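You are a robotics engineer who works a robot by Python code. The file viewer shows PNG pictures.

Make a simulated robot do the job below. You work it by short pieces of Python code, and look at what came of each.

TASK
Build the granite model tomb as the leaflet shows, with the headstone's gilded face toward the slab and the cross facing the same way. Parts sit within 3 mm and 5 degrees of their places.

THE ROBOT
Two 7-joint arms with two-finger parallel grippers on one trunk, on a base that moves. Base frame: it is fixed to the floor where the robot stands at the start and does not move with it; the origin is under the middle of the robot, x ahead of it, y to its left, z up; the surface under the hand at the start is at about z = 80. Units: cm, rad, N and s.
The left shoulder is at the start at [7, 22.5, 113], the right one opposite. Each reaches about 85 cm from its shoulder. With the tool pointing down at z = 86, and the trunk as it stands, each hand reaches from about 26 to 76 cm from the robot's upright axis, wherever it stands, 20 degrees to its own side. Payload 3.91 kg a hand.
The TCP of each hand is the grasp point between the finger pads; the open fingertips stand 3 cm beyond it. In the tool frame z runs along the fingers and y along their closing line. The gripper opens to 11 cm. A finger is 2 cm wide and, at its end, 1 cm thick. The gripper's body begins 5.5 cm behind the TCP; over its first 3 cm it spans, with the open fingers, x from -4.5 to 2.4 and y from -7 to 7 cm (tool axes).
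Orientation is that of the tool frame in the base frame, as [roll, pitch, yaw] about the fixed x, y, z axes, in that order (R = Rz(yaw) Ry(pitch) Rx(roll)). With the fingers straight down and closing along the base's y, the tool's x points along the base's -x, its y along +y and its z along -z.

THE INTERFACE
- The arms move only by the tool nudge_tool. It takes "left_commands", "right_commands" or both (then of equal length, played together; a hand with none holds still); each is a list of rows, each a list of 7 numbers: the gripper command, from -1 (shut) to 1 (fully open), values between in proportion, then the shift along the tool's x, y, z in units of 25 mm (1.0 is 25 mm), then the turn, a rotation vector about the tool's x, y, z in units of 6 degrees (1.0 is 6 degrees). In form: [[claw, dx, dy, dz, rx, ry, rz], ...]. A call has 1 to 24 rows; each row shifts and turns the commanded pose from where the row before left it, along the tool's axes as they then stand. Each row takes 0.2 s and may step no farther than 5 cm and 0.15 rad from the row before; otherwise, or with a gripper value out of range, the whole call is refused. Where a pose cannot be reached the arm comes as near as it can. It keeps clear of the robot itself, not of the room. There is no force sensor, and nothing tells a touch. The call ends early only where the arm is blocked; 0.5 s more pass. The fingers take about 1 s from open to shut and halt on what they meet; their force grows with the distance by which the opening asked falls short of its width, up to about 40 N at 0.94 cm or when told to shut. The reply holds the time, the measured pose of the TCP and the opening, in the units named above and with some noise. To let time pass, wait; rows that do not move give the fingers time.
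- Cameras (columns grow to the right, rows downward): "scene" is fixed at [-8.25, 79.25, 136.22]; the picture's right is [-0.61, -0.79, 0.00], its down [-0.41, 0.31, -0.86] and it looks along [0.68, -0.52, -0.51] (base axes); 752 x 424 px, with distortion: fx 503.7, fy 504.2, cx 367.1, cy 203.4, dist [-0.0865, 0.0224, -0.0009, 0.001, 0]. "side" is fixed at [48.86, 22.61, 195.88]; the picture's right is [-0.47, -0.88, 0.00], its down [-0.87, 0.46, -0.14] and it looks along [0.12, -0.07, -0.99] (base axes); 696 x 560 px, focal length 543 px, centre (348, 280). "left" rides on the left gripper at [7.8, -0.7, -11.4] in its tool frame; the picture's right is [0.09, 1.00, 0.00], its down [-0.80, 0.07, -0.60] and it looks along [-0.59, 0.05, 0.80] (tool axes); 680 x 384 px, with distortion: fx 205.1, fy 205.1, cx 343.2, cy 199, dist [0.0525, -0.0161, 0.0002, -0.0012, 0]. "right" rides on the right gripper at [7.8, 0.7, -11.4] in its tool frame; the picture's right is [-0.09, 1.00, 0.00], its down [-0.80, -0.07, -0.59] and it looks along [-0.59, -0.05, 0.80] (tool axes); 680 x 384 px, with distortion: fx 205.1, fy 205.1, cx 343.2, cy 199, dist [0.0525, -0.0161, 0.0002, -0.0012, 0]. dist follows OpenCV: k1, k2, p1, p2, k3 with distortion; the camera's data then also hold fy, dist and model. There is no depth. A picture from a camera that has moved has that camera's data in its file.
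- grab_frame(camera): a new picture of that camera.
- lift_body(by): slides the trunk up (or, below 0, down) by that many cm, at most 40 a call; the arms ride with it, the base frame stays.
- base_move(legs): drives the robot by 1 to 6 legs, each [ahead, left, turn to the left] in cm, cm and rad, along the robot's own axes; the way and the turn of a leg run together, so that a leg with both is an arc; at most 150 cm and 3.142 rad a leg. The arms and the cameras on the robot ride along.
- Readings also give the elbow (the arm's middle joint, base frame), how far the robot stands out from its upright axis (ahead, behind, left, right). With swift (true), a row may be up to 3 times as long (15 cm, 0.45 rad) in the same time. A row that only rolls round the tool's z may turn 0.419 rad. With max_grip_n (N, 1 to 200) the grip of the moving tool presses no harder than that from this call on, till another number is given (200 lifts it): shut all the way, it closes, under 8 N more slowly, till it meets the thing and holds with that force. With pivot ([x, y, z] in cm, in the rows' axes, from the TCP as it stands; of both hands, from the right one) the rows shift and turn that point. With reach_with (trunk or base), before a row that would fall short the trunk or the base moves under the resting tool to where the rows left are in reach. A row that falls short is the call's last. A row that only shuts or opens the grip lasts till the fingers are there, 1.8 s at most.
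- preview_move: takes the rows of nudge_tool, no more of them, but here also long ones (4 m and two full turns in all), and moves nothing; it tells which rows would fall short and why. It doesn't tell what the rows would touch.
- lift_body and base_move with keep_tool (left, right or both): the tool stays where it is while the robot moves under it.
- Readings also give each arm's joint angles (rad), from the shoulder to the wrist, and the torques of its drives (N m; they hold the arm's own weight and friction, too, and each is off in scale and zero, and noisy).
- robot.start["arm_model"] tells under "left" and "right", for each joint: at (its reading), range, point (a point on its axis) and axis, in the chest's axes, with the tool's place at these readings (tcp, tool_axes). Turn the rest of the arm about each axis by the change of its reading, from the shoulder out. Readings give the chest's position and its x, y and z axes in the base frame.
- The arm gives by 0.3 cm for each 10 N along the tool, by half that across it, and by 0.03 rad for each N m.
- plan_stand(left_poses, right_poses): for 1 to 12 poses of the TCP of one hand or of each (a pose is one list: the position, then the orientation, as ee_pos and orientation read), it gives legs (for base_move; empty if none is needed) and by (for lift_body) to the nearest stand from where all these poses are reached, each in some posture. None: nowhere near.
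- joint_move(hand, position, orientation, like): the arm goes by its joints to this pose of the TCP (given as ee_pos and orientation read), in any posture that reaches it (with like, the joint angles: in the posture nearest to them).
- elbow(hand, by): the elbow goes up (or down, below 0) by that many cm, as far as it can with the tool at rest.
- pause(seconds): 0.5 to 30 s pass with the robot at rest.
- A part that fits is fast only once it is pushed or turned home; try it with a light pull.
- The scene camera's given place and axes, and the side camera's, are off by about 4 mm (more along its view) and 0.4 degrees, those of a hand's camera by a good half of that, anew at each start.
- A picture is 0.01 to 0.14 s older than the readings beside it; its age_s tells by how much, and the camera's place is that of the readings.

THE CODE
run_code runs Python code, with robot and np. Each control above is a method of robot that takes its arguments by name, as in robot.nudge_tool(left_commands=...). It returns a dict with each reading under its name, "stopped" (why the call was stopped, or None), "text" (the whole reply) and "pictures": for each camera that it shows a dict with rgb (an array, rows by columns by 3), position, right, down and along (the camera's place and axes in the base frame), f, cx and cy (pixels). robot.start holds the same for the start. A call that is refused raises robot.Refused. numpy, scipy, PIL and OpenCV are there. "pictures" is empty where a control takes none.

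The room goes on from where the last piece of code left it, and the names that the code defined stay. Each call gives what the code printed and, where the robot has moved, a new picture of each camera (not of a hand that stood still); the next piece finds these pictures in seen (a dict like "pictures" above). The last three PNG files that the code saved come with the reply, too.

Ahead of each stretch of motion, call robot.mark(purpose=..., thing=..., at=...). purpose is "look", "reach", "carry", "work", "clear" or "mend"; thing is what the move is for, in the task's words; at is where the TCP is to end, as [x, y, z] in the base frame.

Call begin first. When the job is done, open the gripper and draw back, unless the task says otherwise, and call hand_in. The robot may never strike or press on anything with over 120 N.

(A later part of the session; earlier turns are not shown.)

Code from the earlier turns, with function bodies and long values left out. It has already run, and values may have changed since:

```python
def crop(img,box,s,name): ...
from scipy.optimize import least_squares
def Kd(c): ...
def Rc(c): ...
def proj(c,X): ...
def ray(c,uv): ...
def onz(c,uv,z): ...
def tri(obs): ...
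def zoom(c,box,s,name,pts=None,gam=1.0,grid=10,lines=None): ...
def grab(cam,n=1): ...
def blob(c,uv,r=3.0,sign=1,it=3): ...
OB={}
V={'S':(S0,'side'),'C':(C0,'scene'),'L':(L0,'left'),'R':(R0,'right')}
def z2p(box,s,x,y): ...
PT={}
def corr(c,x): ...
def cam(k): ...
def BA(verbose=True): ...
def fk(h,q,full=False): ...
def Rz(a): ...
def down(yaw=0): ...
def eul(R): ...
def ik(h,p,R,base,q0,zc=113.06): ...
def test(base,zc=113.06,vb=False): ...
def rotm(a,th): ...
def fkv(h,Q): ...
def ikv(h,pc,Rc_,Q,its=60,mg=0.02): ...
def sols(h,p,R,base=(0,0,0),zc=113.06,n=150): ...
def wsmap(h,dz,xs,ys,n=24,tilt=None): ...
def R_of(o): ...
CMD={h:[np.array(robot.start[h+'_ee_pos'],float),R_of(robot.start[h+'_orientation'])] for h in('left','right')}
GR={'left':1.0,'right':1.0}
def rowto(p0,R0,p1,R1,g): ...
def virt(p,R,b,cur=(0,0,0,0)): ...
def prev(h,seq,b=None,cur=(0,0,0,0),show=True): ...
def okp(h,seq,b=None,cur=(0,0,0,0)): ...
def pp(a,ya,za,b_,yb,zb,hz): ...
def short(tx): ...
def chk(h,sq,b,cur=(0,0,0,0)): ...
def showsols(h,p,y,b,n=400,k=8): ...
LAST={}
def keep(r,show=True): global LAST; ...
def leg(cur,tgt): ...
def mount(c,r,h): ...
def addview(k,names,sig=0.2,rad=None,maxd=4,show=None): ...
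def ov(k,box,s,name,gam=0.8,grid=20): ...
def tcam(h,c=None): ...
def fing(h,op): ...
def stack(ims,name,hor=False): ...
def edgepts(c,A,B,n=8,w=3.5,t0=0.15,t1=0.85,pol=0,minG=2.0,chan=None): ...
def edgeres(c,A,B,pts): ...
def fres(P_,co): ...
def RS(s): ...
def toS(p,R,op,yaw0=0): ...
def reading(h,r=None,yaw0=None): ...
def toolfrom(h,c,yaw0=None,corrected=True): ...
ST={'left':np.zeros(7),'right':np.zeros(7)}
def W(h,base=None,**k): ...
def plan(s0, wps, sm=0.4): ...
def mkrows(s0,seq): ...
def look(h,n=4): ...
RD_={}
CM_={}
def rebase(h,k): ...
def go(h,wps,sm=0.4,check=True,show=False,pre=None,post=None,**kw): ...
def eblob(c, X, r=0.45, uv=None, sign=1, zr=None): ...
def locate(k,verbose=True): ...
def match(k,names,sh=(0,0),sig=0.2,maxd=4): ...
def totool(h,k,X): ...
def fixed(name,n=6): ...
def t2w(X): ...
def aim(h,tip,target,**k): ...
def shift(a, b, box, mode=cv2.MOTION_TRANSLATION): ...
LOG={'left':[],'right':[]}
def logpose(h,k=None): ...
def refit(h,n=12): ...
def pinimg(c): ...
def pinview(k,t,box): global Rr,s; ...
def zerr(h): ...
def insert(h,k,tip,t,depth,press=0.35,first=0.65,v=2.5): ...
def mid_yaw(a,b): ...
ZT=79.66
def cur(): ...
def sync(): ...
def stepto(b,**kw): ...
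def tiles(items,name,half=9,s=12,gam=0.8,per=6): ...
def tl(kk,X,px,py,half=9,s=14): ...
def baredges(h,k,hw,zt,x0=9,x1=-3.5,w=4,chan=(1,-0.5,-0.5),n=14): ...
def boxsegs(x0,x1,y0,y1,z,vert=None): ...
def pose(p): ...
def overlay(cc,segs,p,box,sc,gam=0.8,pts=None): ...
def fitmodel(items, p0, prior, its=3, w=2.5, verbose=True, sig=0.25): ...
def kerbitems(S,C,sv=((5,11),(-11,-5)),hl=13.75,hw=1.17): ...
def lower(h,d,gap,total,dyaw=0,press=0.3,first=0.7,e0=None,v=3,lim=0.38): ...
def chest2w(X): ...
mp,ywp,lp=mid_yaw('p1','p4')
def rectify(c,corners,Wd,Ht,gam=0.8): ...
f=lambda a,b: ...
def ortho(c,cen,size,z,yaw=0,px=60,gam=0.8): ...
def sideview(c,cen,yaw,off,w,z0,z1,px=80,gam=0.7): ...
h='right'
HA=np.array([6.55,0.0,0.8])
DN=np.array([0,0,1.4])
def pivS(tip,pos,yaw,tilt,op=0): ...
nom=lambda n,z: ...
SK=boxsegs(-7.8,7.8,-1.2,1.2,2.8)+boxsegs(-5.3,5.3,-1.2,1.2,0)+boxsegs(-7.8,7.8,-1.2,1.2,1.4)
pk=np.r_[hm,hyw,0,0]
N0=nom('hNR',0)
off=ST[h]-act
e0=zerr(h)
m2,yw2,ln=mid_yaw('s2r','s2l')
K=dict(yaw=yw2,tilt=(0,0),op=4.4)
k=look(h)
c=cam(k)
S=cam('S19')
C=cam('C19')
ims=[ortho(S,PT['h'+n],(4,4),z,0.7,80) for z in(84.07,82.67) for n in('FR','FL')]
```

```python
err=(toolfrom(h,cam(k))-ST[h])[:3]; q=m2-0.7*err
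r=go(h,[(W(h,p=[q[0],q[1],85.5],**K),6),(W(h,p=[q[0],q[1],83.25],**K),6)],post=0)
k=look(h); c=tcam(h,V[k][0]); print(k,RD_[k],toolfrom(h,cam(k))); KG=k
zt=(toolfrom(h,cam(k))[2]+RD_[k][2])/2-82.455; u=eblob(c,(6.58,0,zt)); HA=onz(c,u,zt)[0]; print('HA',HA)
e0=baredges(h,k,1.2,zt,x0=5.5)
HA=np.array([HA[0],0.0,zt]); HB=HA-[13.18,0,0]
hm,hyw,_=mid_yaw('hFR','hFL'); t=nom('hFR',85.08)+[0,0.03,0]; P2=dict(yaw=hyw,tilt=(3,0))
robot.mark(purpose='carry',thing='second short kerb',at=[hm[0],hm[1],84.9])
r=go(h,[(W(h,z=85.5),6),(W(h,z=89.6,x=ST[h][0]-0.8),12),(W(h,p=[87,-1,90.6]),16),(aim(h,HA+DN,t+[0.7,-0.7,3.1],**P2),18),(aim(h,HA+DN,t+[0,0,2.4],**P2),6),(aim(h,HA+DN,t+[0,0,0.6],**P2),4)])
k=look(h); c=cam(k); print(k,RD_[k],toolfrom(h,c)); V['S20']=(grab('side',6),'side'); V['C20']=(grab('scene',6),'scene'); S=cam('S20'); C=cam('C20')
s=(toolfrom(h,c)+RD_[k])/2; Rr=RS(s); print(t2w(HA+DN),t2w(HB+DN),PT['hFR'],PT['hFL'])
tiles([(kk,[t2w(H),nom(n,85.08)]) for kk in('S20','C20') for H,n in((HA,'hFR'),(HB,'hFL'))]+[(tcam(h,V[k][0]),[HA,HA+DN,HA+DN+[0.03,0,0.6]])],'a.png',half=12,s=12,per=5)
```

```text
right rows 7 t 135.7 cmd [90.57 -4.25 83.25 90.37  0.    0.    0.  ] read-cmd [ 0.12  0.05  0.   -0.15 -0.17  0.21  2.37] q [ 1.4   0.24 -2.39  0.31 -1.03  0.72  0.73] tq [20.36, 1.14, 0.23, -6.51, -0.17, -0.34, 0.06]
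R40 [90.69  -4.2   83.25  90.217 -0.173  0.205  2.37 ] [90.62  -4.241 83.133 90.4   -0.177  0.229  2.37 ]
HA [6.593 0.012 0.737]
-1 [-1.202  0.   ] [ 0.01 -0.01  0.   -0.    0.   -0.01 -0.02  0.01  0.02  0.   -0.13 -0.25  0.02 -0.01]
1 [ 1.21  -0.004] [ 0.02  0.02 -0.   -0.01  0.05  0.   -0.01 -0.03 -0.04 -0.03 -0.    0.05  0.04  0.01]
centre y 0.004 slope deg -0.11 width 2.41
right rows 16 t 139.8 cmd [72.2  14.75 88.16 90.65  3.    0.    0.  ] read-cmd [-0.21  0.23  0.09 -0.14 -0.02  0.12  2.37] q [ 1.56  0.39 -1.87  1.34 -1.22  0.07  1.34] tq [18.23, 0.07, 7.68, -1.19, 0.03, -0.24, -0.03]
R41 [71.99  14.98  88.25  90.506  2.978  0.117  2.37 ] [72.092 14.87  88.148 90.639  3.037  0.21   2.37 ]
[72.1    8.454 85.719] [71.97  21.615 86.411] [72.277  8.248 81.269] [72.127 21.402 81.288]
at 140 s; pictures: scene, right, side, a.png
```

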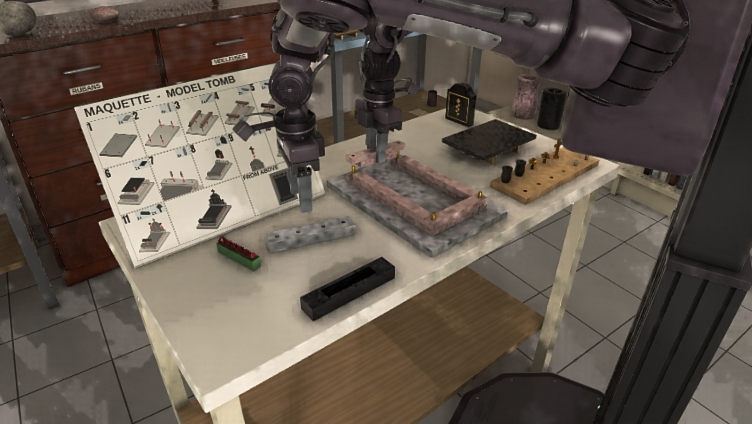

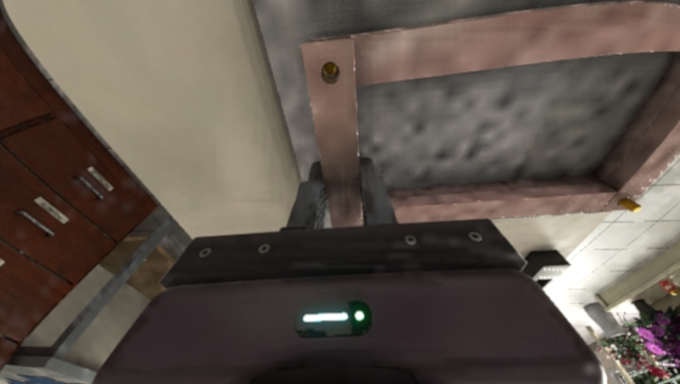

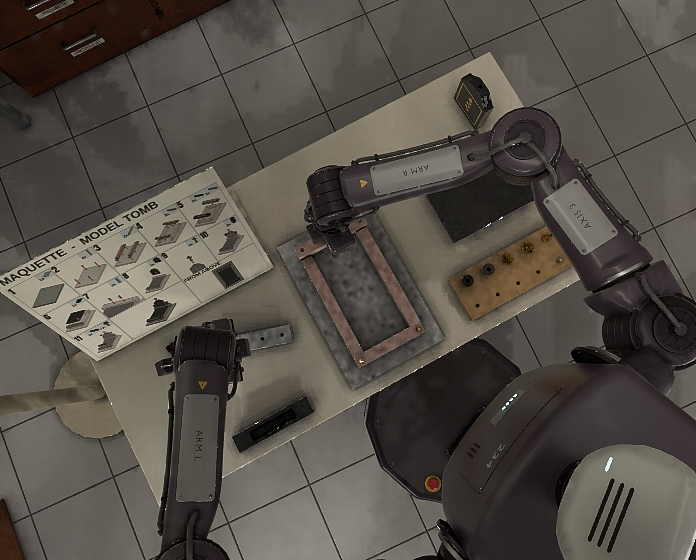

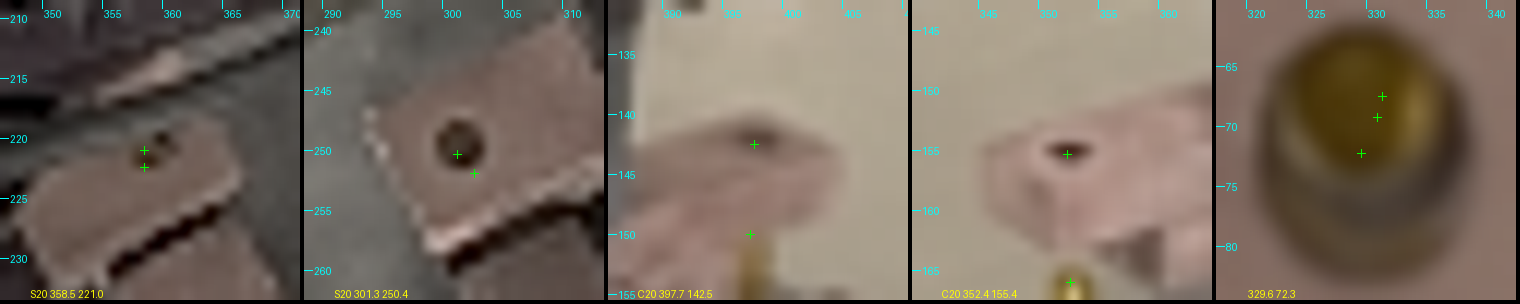

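```python
act=pivS(HA+DN,(72.17,8.28,85.7),90.38,(3.0,0.15)); off=ST[h]-act; off[6]=0; print(off.round(2)); N0=nom('hFR',0)
e0=zerr(h)
r=go(h,[(pivS(HA+DN,N0+[0.02,0.03,85.4],90.62,(3,0.1))+off,1),(pivS(HA+DN,N0+[0.03,0.02,84.55],90.62,(3,0.1))+off,2),(pivS(HA+DN,N0+[0.13,0.08,84.2],90.62,(3,0.1))+off,1),(pivS(HA+DN,N0+[0.13,0.08,83.65],90.62,(3,0.1))+off,1.5)])
print('err',(zerr(h)-e0).round(2))
def farview(tag,zr,zl):
    global S,C,c,k
    k=look(h); c=cam(k); print(k,RD_[k].round(2),toolfrom(h,c).round(2)); V['S'+tag]=(grab('side',6),'side'); V['C'+tag]=(grab('scene',6),'scene'); S=cam('S'+tag); C=cam('C'+tag)
    stack([ortho(S,PT['hFL'],(4,4),zl,0.7,85),ortho(S,PT['hFR'],(4,4),zr,0.7,85),zoom(C,(338,135,412,190),8,None,gam=0.7,pts=proj(C,[nom('hFR',zr),nom('hFL',zl)])),zoom(c,(290,20,390,130),4,None)],'b.png',True)
farview('21',85.05,85.74)
```

```text
[ 0.07 -0.   -0.02  0.27  0.   -0.15  0.  ]
right rows 10 t 142.3 cmd [72.41 14.8  86.11 90.89  3.   -0.05  0.  ] read-cmd [ 0.02 -0.08 -0.07 -0.04 -0.14  0.12  2.37] q [ 1.52  0.37 -1.9   1.28 -1.17  0.06  1.3 ] tq [19.55, 1.1, 7.88, -1.48, 0.2, -0.35, -0.05]
err [ 0.19 -0.25 -0.08]
R42 [72.43 14.72 86.04 90.85  2.86  0.07  2.37] [72.44 14.71 86.11 91.03  2.87 -0.03  2.37]
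at 142 s; pictures: scene, right, side, b.png
```

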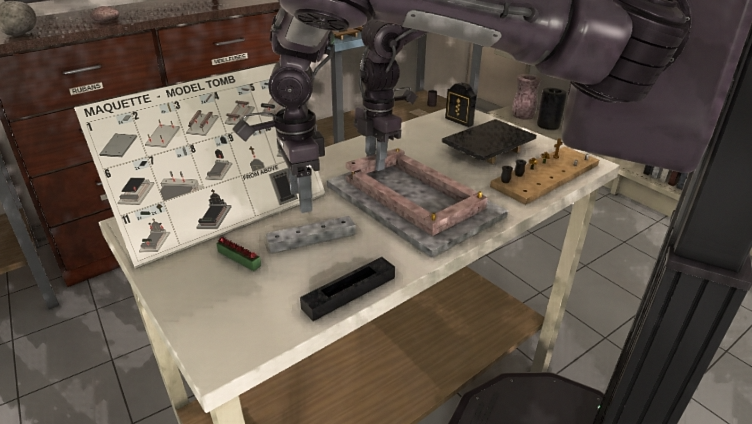

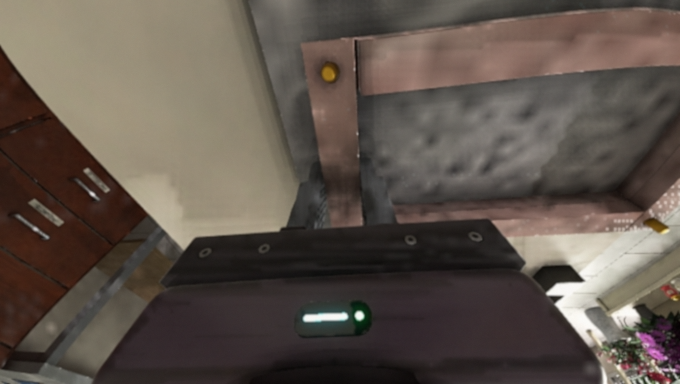

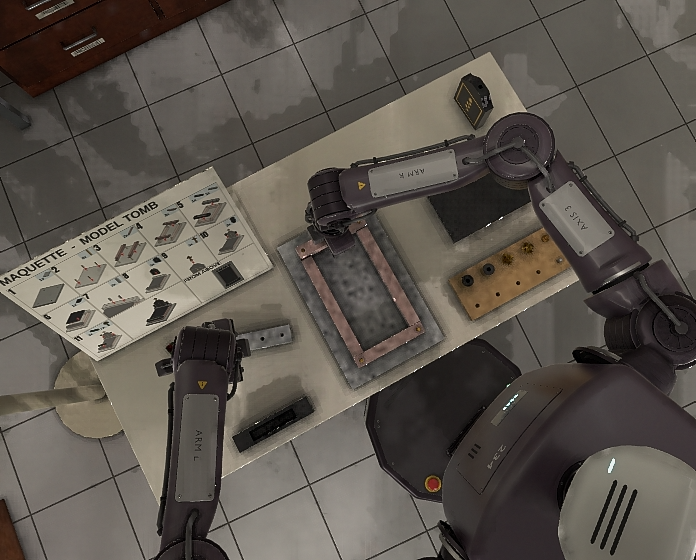

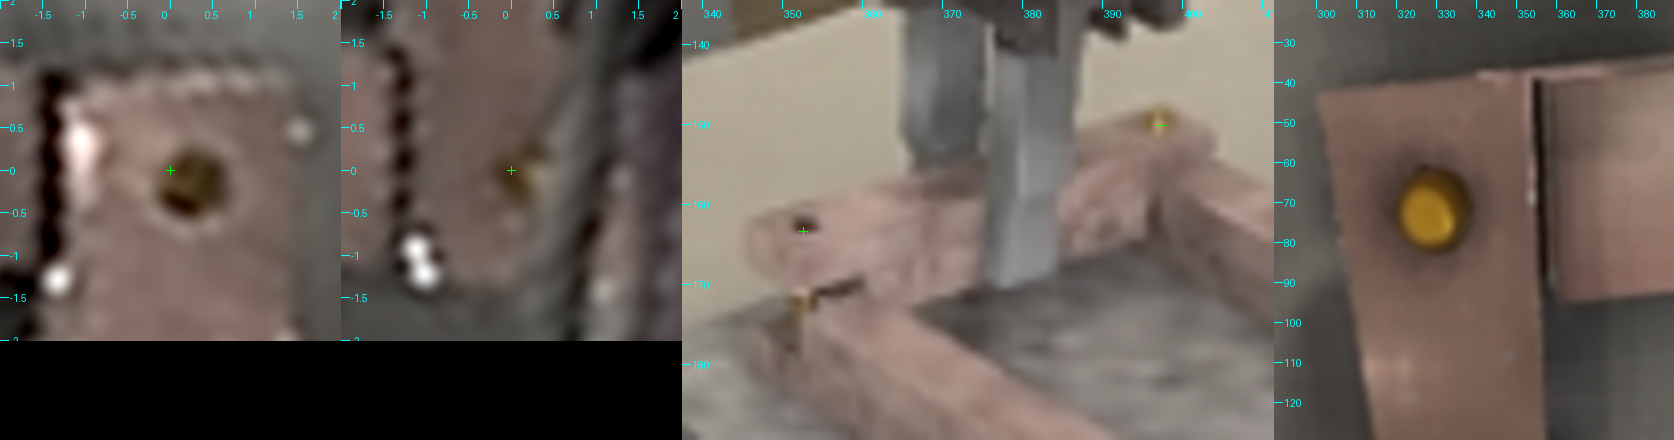

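```python
e0=zerr(h)
r=go(h,[(pivS(HA+DN,N0+[0.05,0.08,83.55],90.62,(0.2,0.1))+off,1)])
e=zerr(h)-e0; print('err',e.round(2),reading(h).round(2))
farview('22',85.0,85.0)
```

```text
right rows 6 t 143.9 cmd [72.33 14.91 85.69 90.89  0.2  -0.05  0.  ] read-cmd [-0.05 -0.12  0.18 -0.04 -0.15  0.37  2.37] q [ 1.52  0.32 -1.91  1.23 -1.21  0.07  1.3 ] tq [18.18, -0.28, 6.85, -2.06, -0.03, -0.09, -0.04]
err [-0.08 -0.05  0.16] [72.28 14.79 85.87 90.85  0.05  0.32  2.37]
R43 [72.28 14.79 85.87 90.85  0.05  0.32  2.37] [72.26 14.78 85.76 90.94  0.03  0.26  2.37]
at 144 s; pictures: scene, right, side, b.png
```

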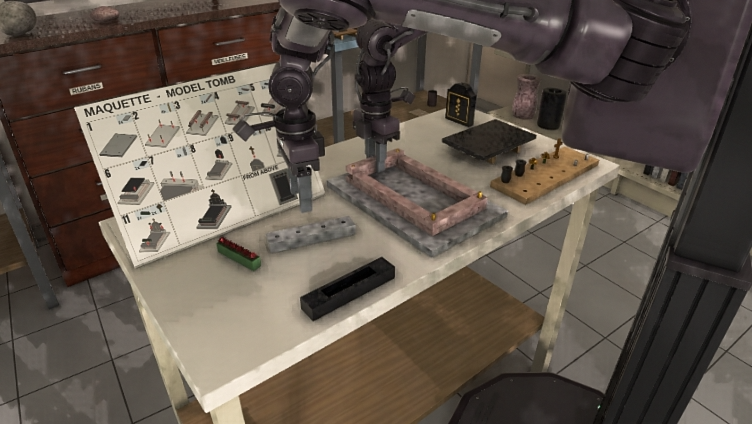

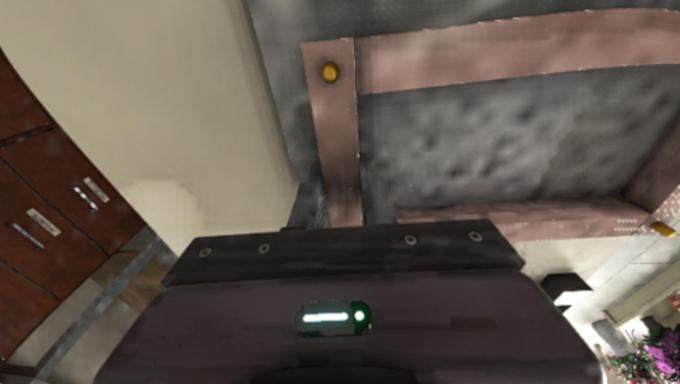

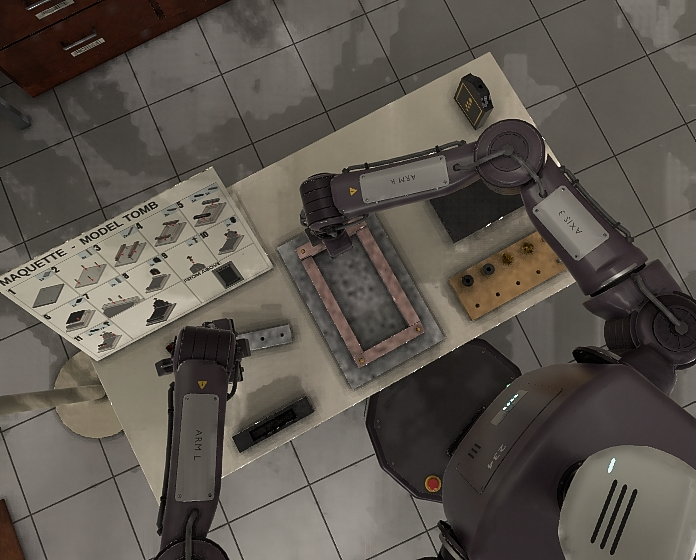

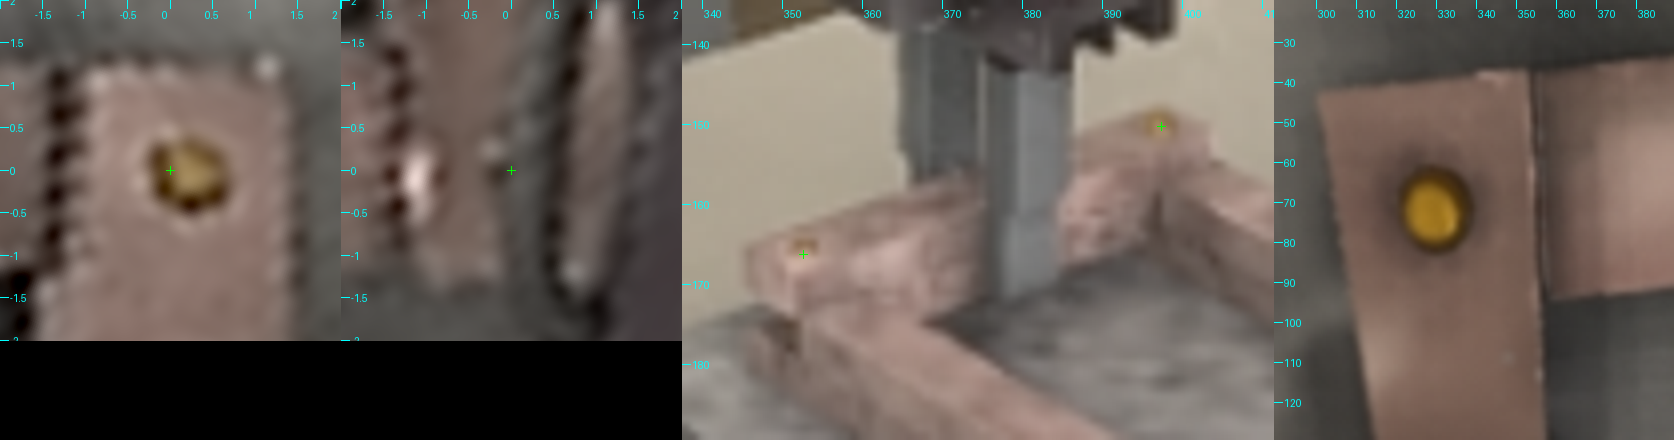

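```python
e0=zerr(h); y_=ST[h][3]+0.4
r=go(h,[(W(h,d=[-0.12,0.03,-0.7],yaw=y_,tilt=(0.1,-0.2)),1.3),(W(h,d=[-0.12,0.03,-1.35],yaw=y_,tilt=(0.1,-0.2)),1.5)])
e=zerr(h)-e0; print('err',e.round(2),reading(h).round(2)); assert reading(h)[2]<85.1
farview('23',84.07,84.07)
robot.mark(purpose='clear',thing='second short kerb',at=[72,12,93])
r=go(h,[],pre=4.4)
r=go(h,[(W(h,z=88.8),8),(W(h,p=[71,11,94],yaw=110,op=7),14)])
V['S24']=(grab('side',6),'side'); V['C24']=(grab('scene',6),'scene'); S=cam('S24'); C=cam('C24')
hm,hyw,_=mid_yaw('hFR','hFL'); overlay(C,SK,np.r_[hm,hyw,0,0],(338,135,412,190),12,pts=[nom('hFR',85.08),nom('hFL',85.08)]).save('a.png')
```

```text
right rows 7 t 145.5 cmd [72.21 14.94 84.34 91.29  0.1  -0.2   0.  ] read-cmd [-0.02  0.1   0.56 -0.1  -0.96  0.21  2.37] q [ 1.5   0.29 -1.92  1.2  -1.21  0.06  1.3 ] tq [14.2, -1.24, 5.31, -1.82, 0.69, 0.09, -0.01]
err [0.05 0.14 0.41] [72.19 15.04 84.9  91.19 -0.86  0.01  2.37]
R44 [72.19 15.04 84.9  91.19 -0.86  0.01  2.37] [72.2  14.86 84.85 91.23 -0.84 -0.16  2.37]
right rows 1 t 146.4 cmd [72.21 14.94 84.34 91.29  0.1  -0.2   4.4 ] read-cmd [ 0.16 -0.02  0.23 -0.27 -0.04 -0.12 -0.07] q [ 1.49  0.3  -1.92  1.21 -1.19  0.05  1.3 ] tq [13.08, -0.96, 5.31, 0.23, 0.03, 0.64, 0.02]
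right rows 8 t 149.1 cmd [ 71.   11.   94.  110.    0.1  -0.2   7. ] read-cmd [ 0.07  0.    0.21 -0.07 -0.08 -0.01 -0.05] q [ 1.77  0.48 -1.99  1.55 -1.24  0.17  1.1 ] tq [16.73, -0.39, 7.12, -2.25, 0.0, -0.16, 0.01]
at 149 s; pictures: scene, right, side, b.png, a.png
```

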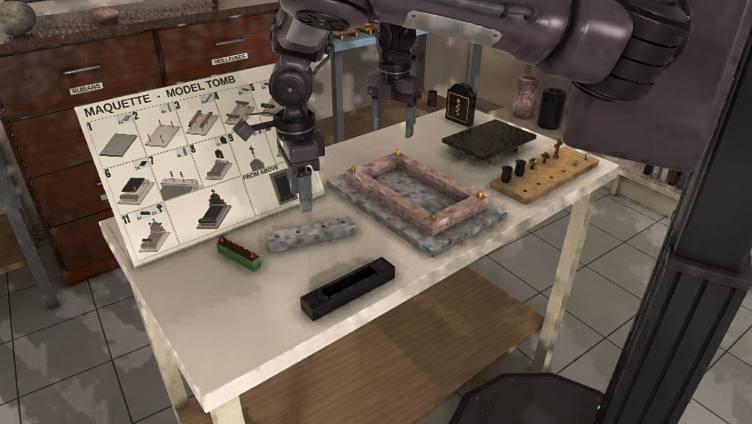

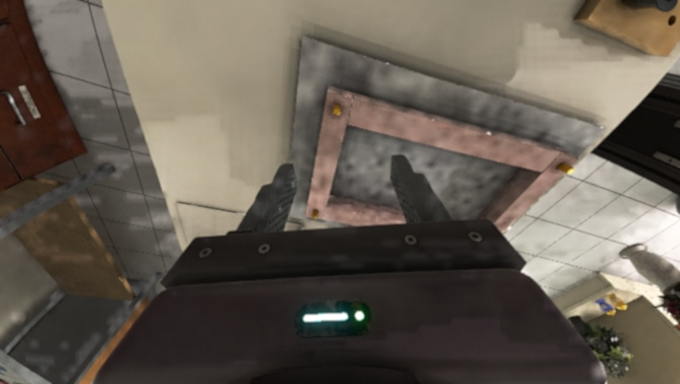

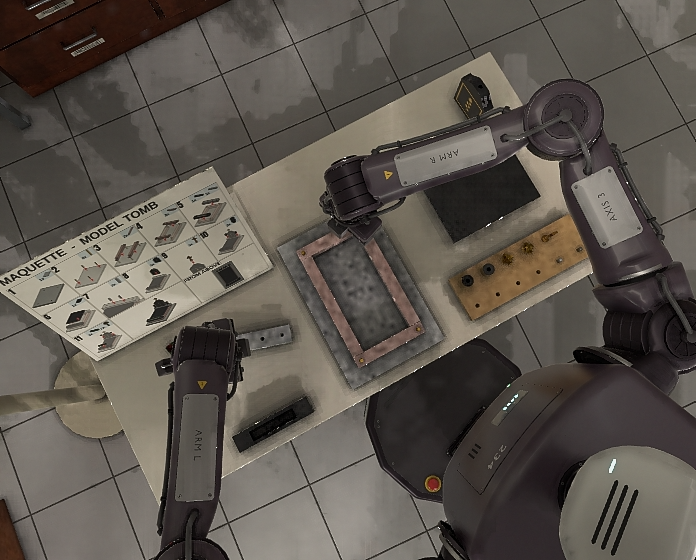

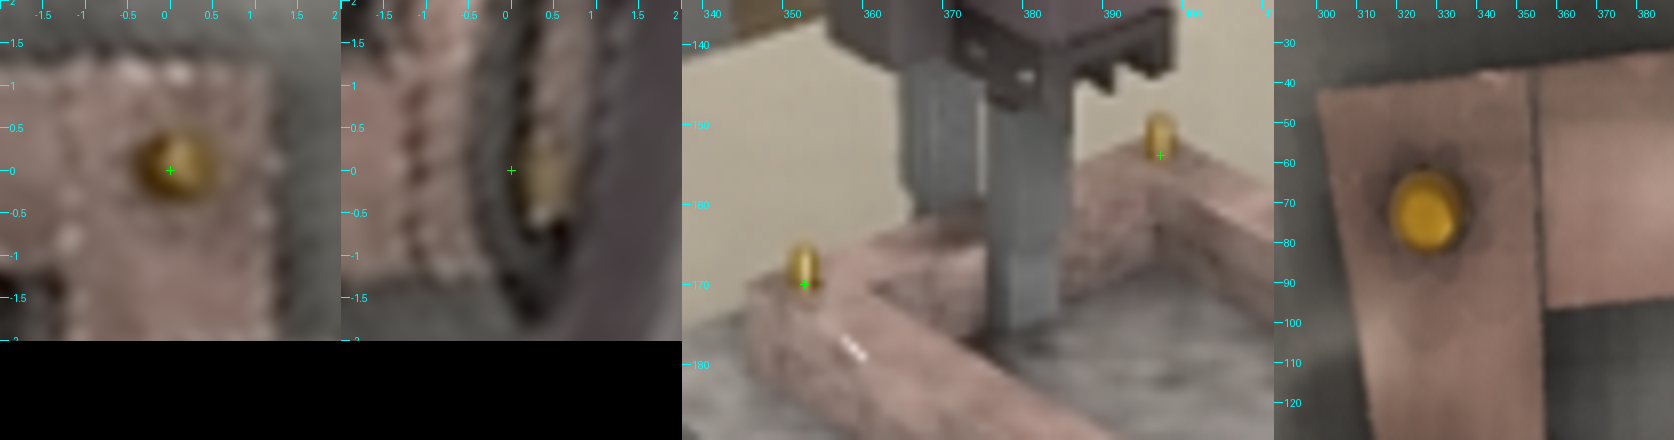

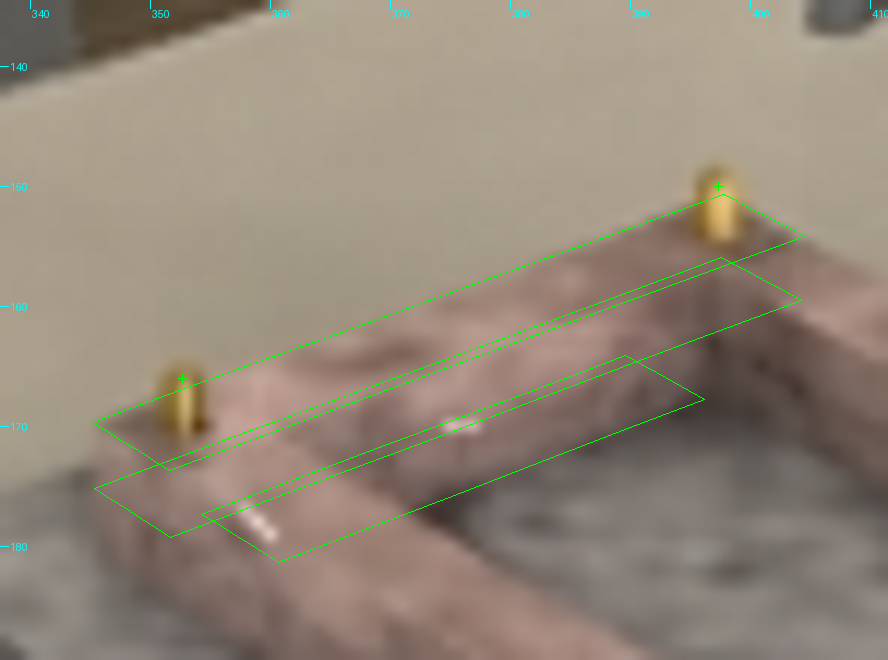

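```python
sync()
def prev2(seq,b=None,c0=None):
    rows={}
    for i,a in enumerate(('left','right')):
        p0,R0=CMD[a]; rows[a+'_commands']=[]
        for e in seq:
            p,y=e[i]; R=down(y) if np.isscalar(y) else y; p=np.array(p,float)
            if b is not None: p,R=virt(p,R,b,c0)
            rows[a+'_commands'].append(rowto(p0,R0,p,R,GR[a])); p0,R0=p,R
    return robot.preview_move(**rows)['text']
def pair(cen,ang,z,hw=7.9):
    d=Rz(ang)@[hw,0,0]; c_=np.r_[cen[:2],z]; return ((c_-d,ang),(c_+d,180+ang))
SC=np.array([66.55,-18.3])
plsq=pp((61.1,39.6),-106,83.3,(72.2,14.8),-89.4,87.7,92)+pp((44,43),-90,83.5,(47,14.5),-89.2,87.8,92)
for b in [(14,-8,-6,10),(15,-12,3,10),(15,-12,-2,10),(14,-14,2,8),(15,-16,5,10),(15,-20,10,10),(15,-10,-4,6)]:
    sq=[(((50,20,95),-60),((72,-22,95),170)),(((55,-5,92),-20),((74.4,-18.3,92),180)),pair(SC,0,90,8.6),pair(SC,0,85.5,8.6),pair(SC,0,85.5),pair(SC,0,92)]+[pair(SC,-a,92) for a in(15,30,45,60,75,90,105)]
    print(b,'\n  slab:',prev2(sq,b,cur())[:420])
    CMD['right'][0][:]=ST['right'][:3]; print('  pl:',short(okp('left',plsq,b,cur())[1]))
```

```text
(14, -8, -6, 10) 
  slab: left hand would fall short: row 3, 4 (row 3: the arm would meet the other arm; short by 3.8 cm and 0.105 rad; another posture of the arm reaches the last pose; with reach_with the robot looks for a place from which the rows are in reach)
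right hand would fall short: row 3, 4 (row 3: the arm would meet the other arm; short by 0.6 cm and 0.0 rad; another posture of the arm reaches the last pose; with reach_with the rob
  pl: ok
(15, -12, 3, 10) 
  slab: every row is in reach
  pl: ok
(15, -12, -2, 10) 
  slab: left hand would fall short: row 3, 4 (row 3: the arm would meet the other arm; short by 1.3 cm and 0.035 rad; another posture of the arm reaches the last pose; with reach_with the robot looks for a place from which the rows are in reach)
right hand would fall short: row 4 (row 4: the arm would meet the other arm; short by 2.0 cm and 0.0 rad; another posture of the arm reaches the last pose; with reach_with the robot 
  pl: ok
(14, -14, 2, 8) 
  slab: left hand would fall short: row 3, 4 (row 3: the arm would meet the other arm; short by 0.7 cm and 0.017 rad; another posture of the arm reaches the last pose; with reach_with the robot looks for a place from which the rows are in reach)
  pl: row 7, 8, 10 (row 7: joint 3, 5 at its end (1 is at the shoulder); short by
(15, -16, 5, 10) 
  slab: every row is in reach
  pl: ok
(15, -20, 10, 10) 
  slab: every row is in reach
  pl: ok
(15, -10, -4, 6) 
  slab: left hand would fall short: row 3, 4, 5, 6, 7 (row 3: the arm would meet the other arm; short by 3.1 cm and 0.087 rad; another posture of the arm reaches the last pose; with reach_with the robot looks for a place from which the rows are in reach)
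  pl: row 7, 8, 9, 10 (row 7: joint 3, 5 at its end (1 is at the shoulder); short
at 149 s; pictures: scene, side
```

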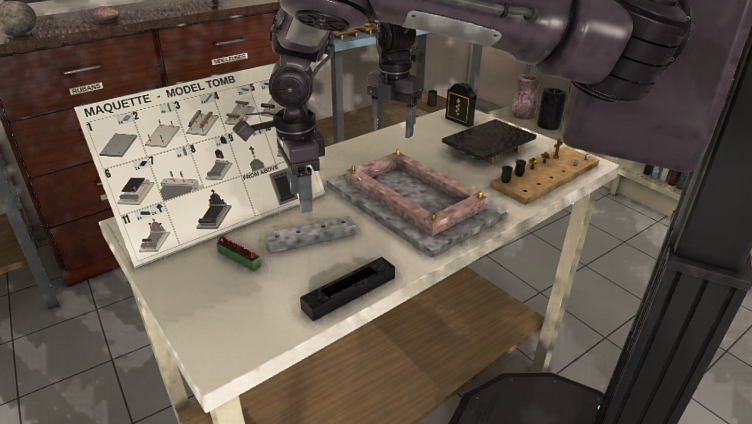

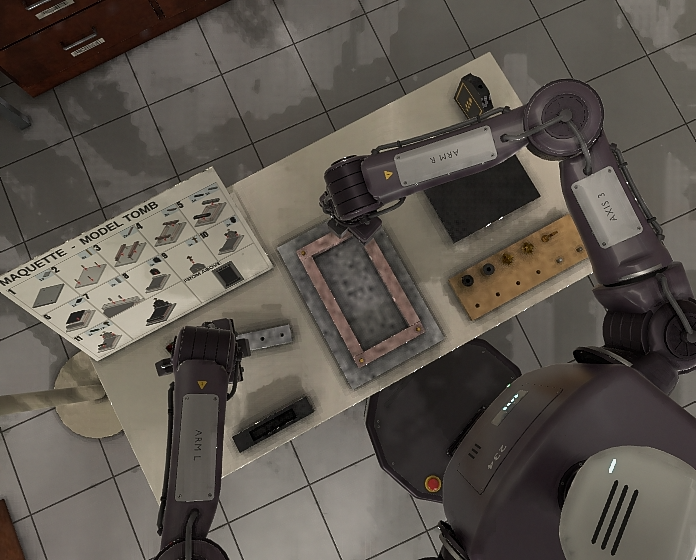

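```python
for b in [(15,-17,8,10),(15,-19,10,10),(15,-20,12,10),(14.5,-21,13,10)]:
    out=[]
    for hw_ in(7.2,6.3):
        sq=[(((50,20,95),-60),((72,-22,95),170)),(((55,-5,92),-20),((74.4,-18.3,92),180)),pair(SC,0,90,8.6),pair(SC,0,85.5,8.6),pair(SC,0,85.5,hw_),pair(SC,0,92,hw_)]+[pair(SC,-a,92,hw_) for a in(15,30,45,60,75,90,105)]
        out.append(short(prev2(sq,b,cur())))
    print(b,out,short(okp('left',plsq,b,cur())[1]))
S=cam('S24'); C=cam('C24')
# slab: top face + bottom edges
def fitdims(build,x0,prior,its=3,w=3,sig=0.3):
    x=np.array(x0,float); x0=x.copy(); prior=np.array(prior,float)
    for it in range(its):
        E=[edgepts(cc,A,B,**{**dict(w=w if it==0 else 2.0),**kw}) for cc,A,B,kw in build(x)]
        f=lambda q:np.concatenate([edgeres(cc,A,B,e)/sig/np.sqrt(max(1,len(e)/3)) for (cc,A,B,kw),e in zip(build(q),E)]+[(q-x0)/prior])
        r=least_squares(f,x,loss='soft_l1',x_scale=prior); x=r.x
    print('fit',x.round(3),'sd',np.sqrt(np.diag(np.linalg.inv(r.jac.T@r.jac))).round(2)); print('  ',['%d:%.1f'%(len(e),np.median(edgeres(cc,A,B,e))) if e else '-' for (cc,A,B,kw),e in zip(build(x),E)])
    return x
def rect(x,z):
    T=pose([x[0],x[1],z,x[2]]); a,b_=x[3]/2,x[4]/2; return T([(-a,-b_,0),(a,-b_,0),(a,b_,0),(-a,b_,0)])
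def bslab(x):
    t=rect(x,x[5]); u=rect(x,x[5]-x[6]); k8=dict(n=10,minG=3); S_=cam('S'); C_=cam('C')
    # corners: 0 near-right,1 far-right,2 far-left,3 near-left
    it=[(S_,t[0],t[1],k8),(S_,t[1],t[2],k8),(S_,u[2],u[3],k8),(S_,t[3],t[0],k8),(C_,t[0],t[1],k8),(C_,t[1],t[2],k8)]
    it+=[(cam('R3'),t[2],t[3],k8),(cam('R3'),u[3],u[0],dict(n=6,t0=0.03,t1=0.2)),(cam('R28'),t[1],t[2],k8),(cam('R28'),t[3],t[0],dict(n=8,t0=.3,t1=.8)),(cam('R28'),u[2],u[3],dict(n=8,t0=.1,t1=.5)),(cam('R16'),u[1],u[2],dict(n=6,t0=.8,t1=.97)),(cam('R2'),t[0],t[1],k8),(cam('R2'),t[2],t[3],k8),(cam('R2'),t[3],t[0],k8),(cam('R39'),u[1],u[2],dict(n=6,t0=.7,t1=.97))]
    return it
SL=fitdims(bslab,[66.55,-18.3,0.6,13.8,21.3,83.33,1.0],[.3,.3,1,.3,.3,.3,.3])
def bplanter(x):
    t=rect(x,x[5]); u=rect(x,ZT); k8=dict(n=8,minG=3); k4=dict(n=4,minG=3); S_=cam('S24'); C_=cam('C24'); L_=cam('L'); L1=cam('L1')
    return [(S_,u[0],u[1],k4),(S_,t[1],t[2],k8),(S_,t[2],t[3],k4),(S_,t[3],t[0],k8),(C_,t[0],t[1],k4),(C_,t[1],t[2],k8),(C_,u[2],u[3],k4),(C_,u[3],u[0],k8),(L_,t[1],t[2],k8),(L_,t[2],t[3],k4),(L1,t[1],t[2],k8),(L1,t[3],t[0],k8),(L1,t[2],t[3],k4),(L1,t[0],t[1],k4)]
PLN=fitdims(bplanter,[43.9,42.6,1,3.6,17.2,82.6],[.4,.4,2,.3,.4,.4])
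def bplinth(x):
    t=rect(x,81.89); k8=dict(n=8,minG=2); k4=dict(n=4,minG=2); L_=cam('L27'); return [(L_,t[i],t[(i+1)%4],k8 if i%2 else k4) for i in range(4)]+[(cam('S'),t[i],t[(i+1)%4],k8 if i%2 else k4) for i in range(4)]
PLI=fitdims(bplinth,[mp[0],mp[1],ywp-90,3.6,17.1],[.2,.2,1,.3,.3])
ortho(cam('L1'),PLN,(22,7),PLN[5],PLN[2]+90,60,gam=0.6).save('a.png')
```

```text
(15, -17, 8, 10) ['ok', 'ok'] ok
(15, -19, 10, 10) ['ok', 'ok'] ok
(15, -20, 12, 10) ['ok', 'ok'] ok
(14.5, -21, 13, 10) ['ok', 'ok'] ok
fit [ 66.521 -18.262   0.504  13.831  21.186  83.419   0.987] sd [0.01 0.02 0.09 0.02 0.04 0.03 0.04]
   ['10:0.1', '10:0.3', '10:-0.6', '10:0.1', '10:-0.0', '9:0.2', '10:0.8', '6:-0.3', '10:-0.4', '8:-0.1', '8:-0.4', '-', '10:-0.1', '10:0.3', '10:0.6', '5:0.1']
fit [43.888 42.703  0.795  3.563 17.503 82.272] sd [0.01 0.02 0.17 0.03 0.05 0.04]
   ['4:0.0', '8:-0.1', '4:0.2', '8:-0.0', '-', '8:-0.1', '4:-0.2', '8:-0.0', '8:0.2', '4:-0.0', '8:0.1', '8:0.1', '4:0.1', '-']
fit [ 61.102  39.651 -16.229   3.696  17.066] sd [0.01 0.02 0.19 0.03 0.03]
   ['3:0.1', '8:0.0', '4:0.1', '8:0.0', '4:-0.1', '8:-0.0', '4:-0.2', '8:-0.0']
at 149 s; pictures: scene, side, a.png
```

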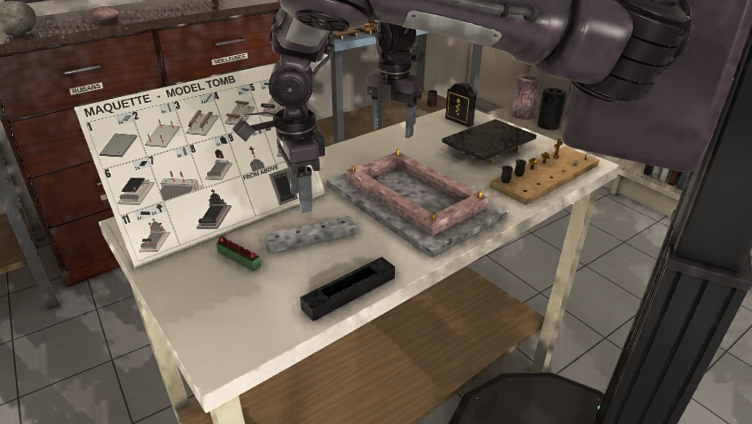

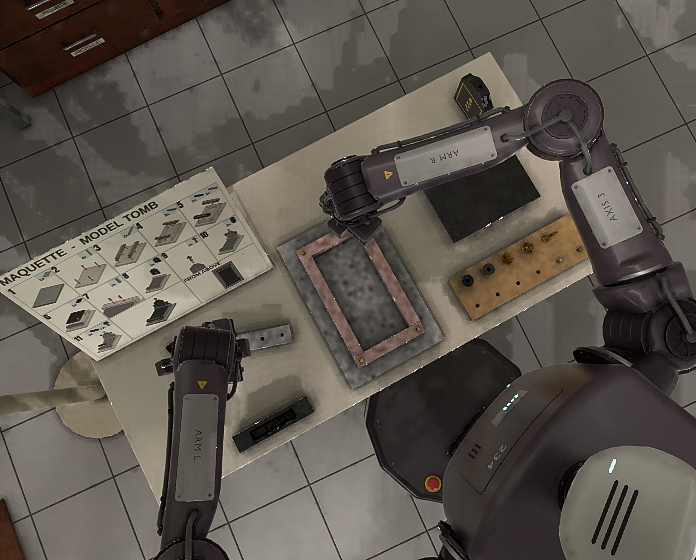

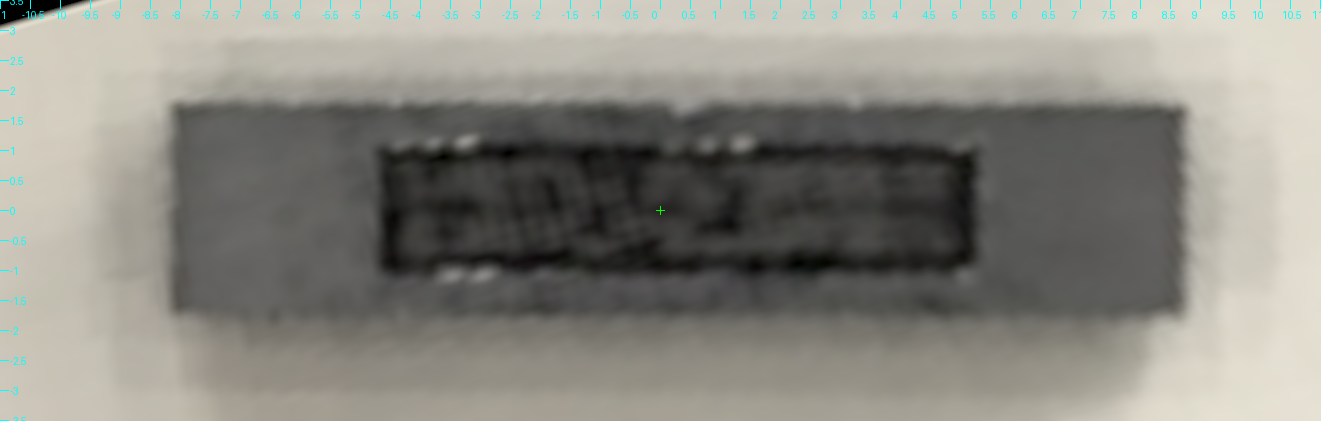

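```python
C=cam('C'); print(onz(C,[(613,194)],0),onz(C,[(660,215)],0),onz(C,[(625,195)],0))
for uc,ur in[((611,131),(72,236)),((580,124),(97,258)),((551,110),(118,277))]:
    print(tri([(C,uc),(cam('R'),ur)]))
```

```text
[[  92.999 -166.867    0.   ]] [[  66.525 -166.711    0.   ]] [[  88.308 -171.193    0.   ]]
(array([ 113.882, -189.731,   23.82 ]), array([-0.648, -0.239, -0.356, -0.594]))
(array([ 145.379, -210.826,   12.849]), array([-1.526, -1.187, -0.821, -2.078]))
(array([ 159.652, -197.891,   20.768]), array([-0.759, -1.004, -0.366, -1.429]))
at 149 s; pictures: none, as the robot has not moved
```

```python
robot.mark(purpose='reach',thing='plinth',at=[mp[0],mp[1],83.1])
def stepto(b,keep_tool=None):
    c0=cur(); kw={'keep_tool':keep_tool} if keep_tool else {}
    r=keep(robot.base_move(legs=[leg(c0[:3],b)],**kw),False); print(r['stopped'],'t',r['clock'],'stand',np.round(cur(),2),r['robot x, y, heading'])
    dy=cur()[2]-c0[2]; ks={}
    for a in ST:
        op=ST[a][6]
        if keep_tool not in(a,'both'): ST[a][3]+=dy
        k=look(a); ks[a]=k; ST[a]=(reading(a)+toolfrom(a,cam(k)))/2; ST[a][6]=op; LOG[a]=[]; CM_[k]=ST[a].copy(); print(a,k,ST[a].round(2),np.round(r[a+'_joint angles'],2))
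    return ks
ks=stepto((15,-18,9),'left')
k=ks['left']; match(k,['p1','p2','p3','p4'],maxd=6); locate(k); logpose('left',k)
```

```text
None t 154.3 stand [ 14.95 -18.33   9.04  11.69] [14.95, -18.66, 0.158]
left L45 [  59.61   41.72   93.01 -106.14   -0.39   -0.22    5.8 ] [ 1.87  0.9  -2.43  1.02 -1.11  0.48 -0.29]
right R46 [ 68.44 -23.67  94.05  97.15  -0.11  -0.28   7.  ] [ 1.77  0.48 -1.99  1.55 -1.24  0.17  1.1 ]
L45 corr [-0.01  0.    0.03] [ 0.09  0.02 -0.02] res {'p1': (0.0, 0.1), 'p2': (-0.0, -0.1), 'p3': (-0.2, -0.1), 'p4': (0.2, 0.1)} 
  tool [  59.69   41.67   93.01 -106.16   -0.4    -0.36    5.79]
at 154 s; pictures: scene, right, left, side
```

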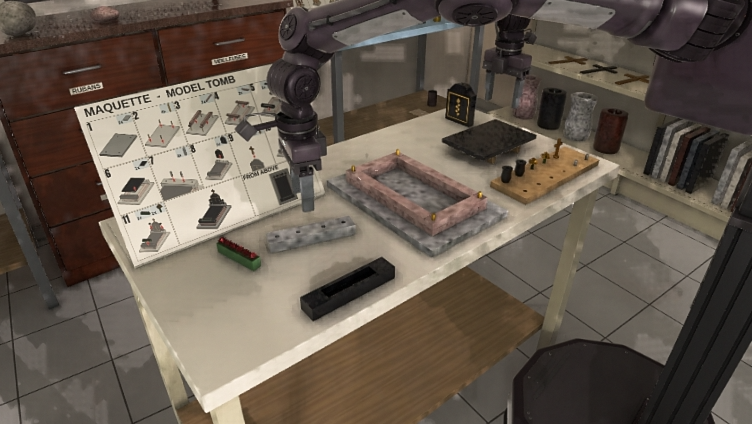

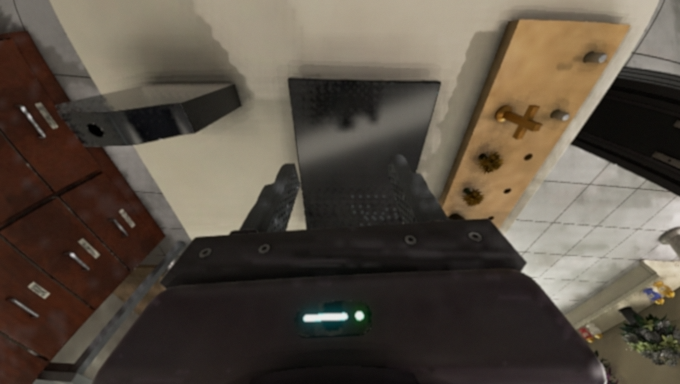

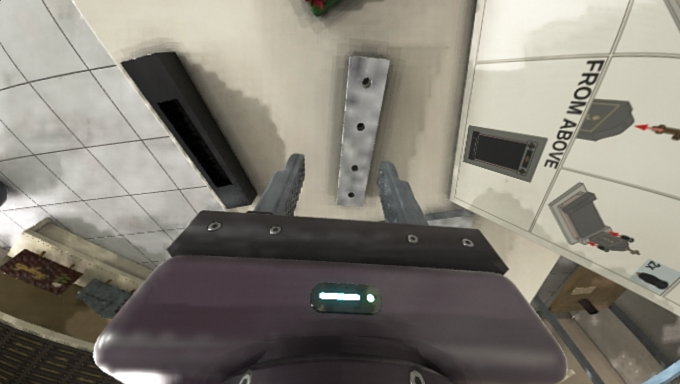

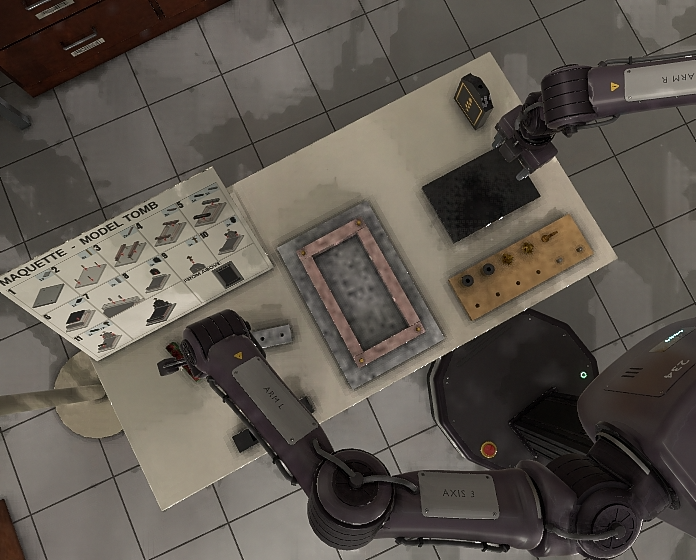

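```python
print(LAST['chest position'],LAST['trunk travel left (down, up)'])
h='left'; K=dict(yaw=ywp-180,tilt=(0,0),op=5.6)
r=go(h,[(W(h,p=[mp[0],mp[1],87],**K),12),(W(h,p=[mp[0],mp[1],83.15],**K),6)])
k=look(h); c=cam(k); print(k,RD_[k]); match(k,['p2','p3','p4'],maxd=7); locate(k); logpose(h,k); print(totool(h,k,[PT['p1'],PT['p4']]))
assert np.abs(totool(h,k,mp)[:2]).max()<0.6 and k in OB['p3']
r=go(h,[],pre=0)
k=look(h); c=tcam(h,V[k][0]); print(k,RD_[k],toolfrom(h,cam(k))); KG=k
zt=LOG[h][-1][1][2]-81.89
for x_ in(6.6,2.5,-2.5): print(onz(c,eblob(c,(x_,0,zt)),zt)[0])
e0=baredges(h,k,1.8,zt,x0=8,chan=None,w=3)
zoom(c,(290,20,410,225),5,'a.png',pts=proj(c,[(x_,0,zt) for x_ in(6.6,2.5,-2.5)]))
```

```text
[15.35, -18.27, 124.75] [-74.2, 19.8]
left rows 8 t 156.7 cmd [  61.14   39.63   83.15 -106.03    0.      0.      5.6 ] read-cmd [ 0.07 -0.28 -0.11 -0.23 -0.05  0.23 -0.03] q [ 1.53  0.82 -2.17  0.84 -1.05  0.38 -0.31] tq [16.66, 1.02, 5.03, -2.72, -0.16, -0.06, -0.03]
L47 [  61.21    39.35    83.04  -106.261   -0.052    0.23     5.57 ]
L47 corr [-0.01 -0.01  0.04] [ 0.17 -0.1   0.03] res {'p2': (-0.0, 0.1), 'p3': (-0.1, -0.3), 'p4': (0.1, 0.1)} 
  tool [  61.25   39.4    83.01 -106.41   -0.05    0.16    5.57]
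[[-6.407 -0.127  1.121]
 [ 6.788 -0.214  1.103]]
left rows 1 t 158.2 cmd [  61.14   39.63   83.15 -106.03    0.      0.      0.  ] read-cmd [ 0.01 -0.25 -0.05  0.06 -0.03  0.1   3.59] q [ 1.53  0.82 -2.17  0.85 -1.05  0.37 -0.3 ] tq [15.61, -0.29, 4.79, -2.83, -0.12, 0.28, -0.08]
L48 [  61.15    39.38    83.1   -105.974   -0.03     0.103    3.59 ] [  61.096   39.443   83.088 -105.945    0.027    0.072    3.59 ]
[ 6.774 -0.034  1.118]
[ 2.649 -0.014  1.118]
[-2.289 -0.021  1.118]
-1 [-1.821  0.004] [ 0.04 -0.04 -0.02 -0.01  0.01  0.02  0.01 -0.    0.04 -0.03 -0.06 -0.01  0.02]
1 [1.774 0.001] [-0.01  0.01  0.   -0.01 -0.   -0.   -0.    0.02 -0.05  0.05  0.02 -0.13 -0.02  0.  ]
centre y -0.023 slope deg 0.13 width 3.60
at 158 s; pictures: scene, left, side, a.png
```

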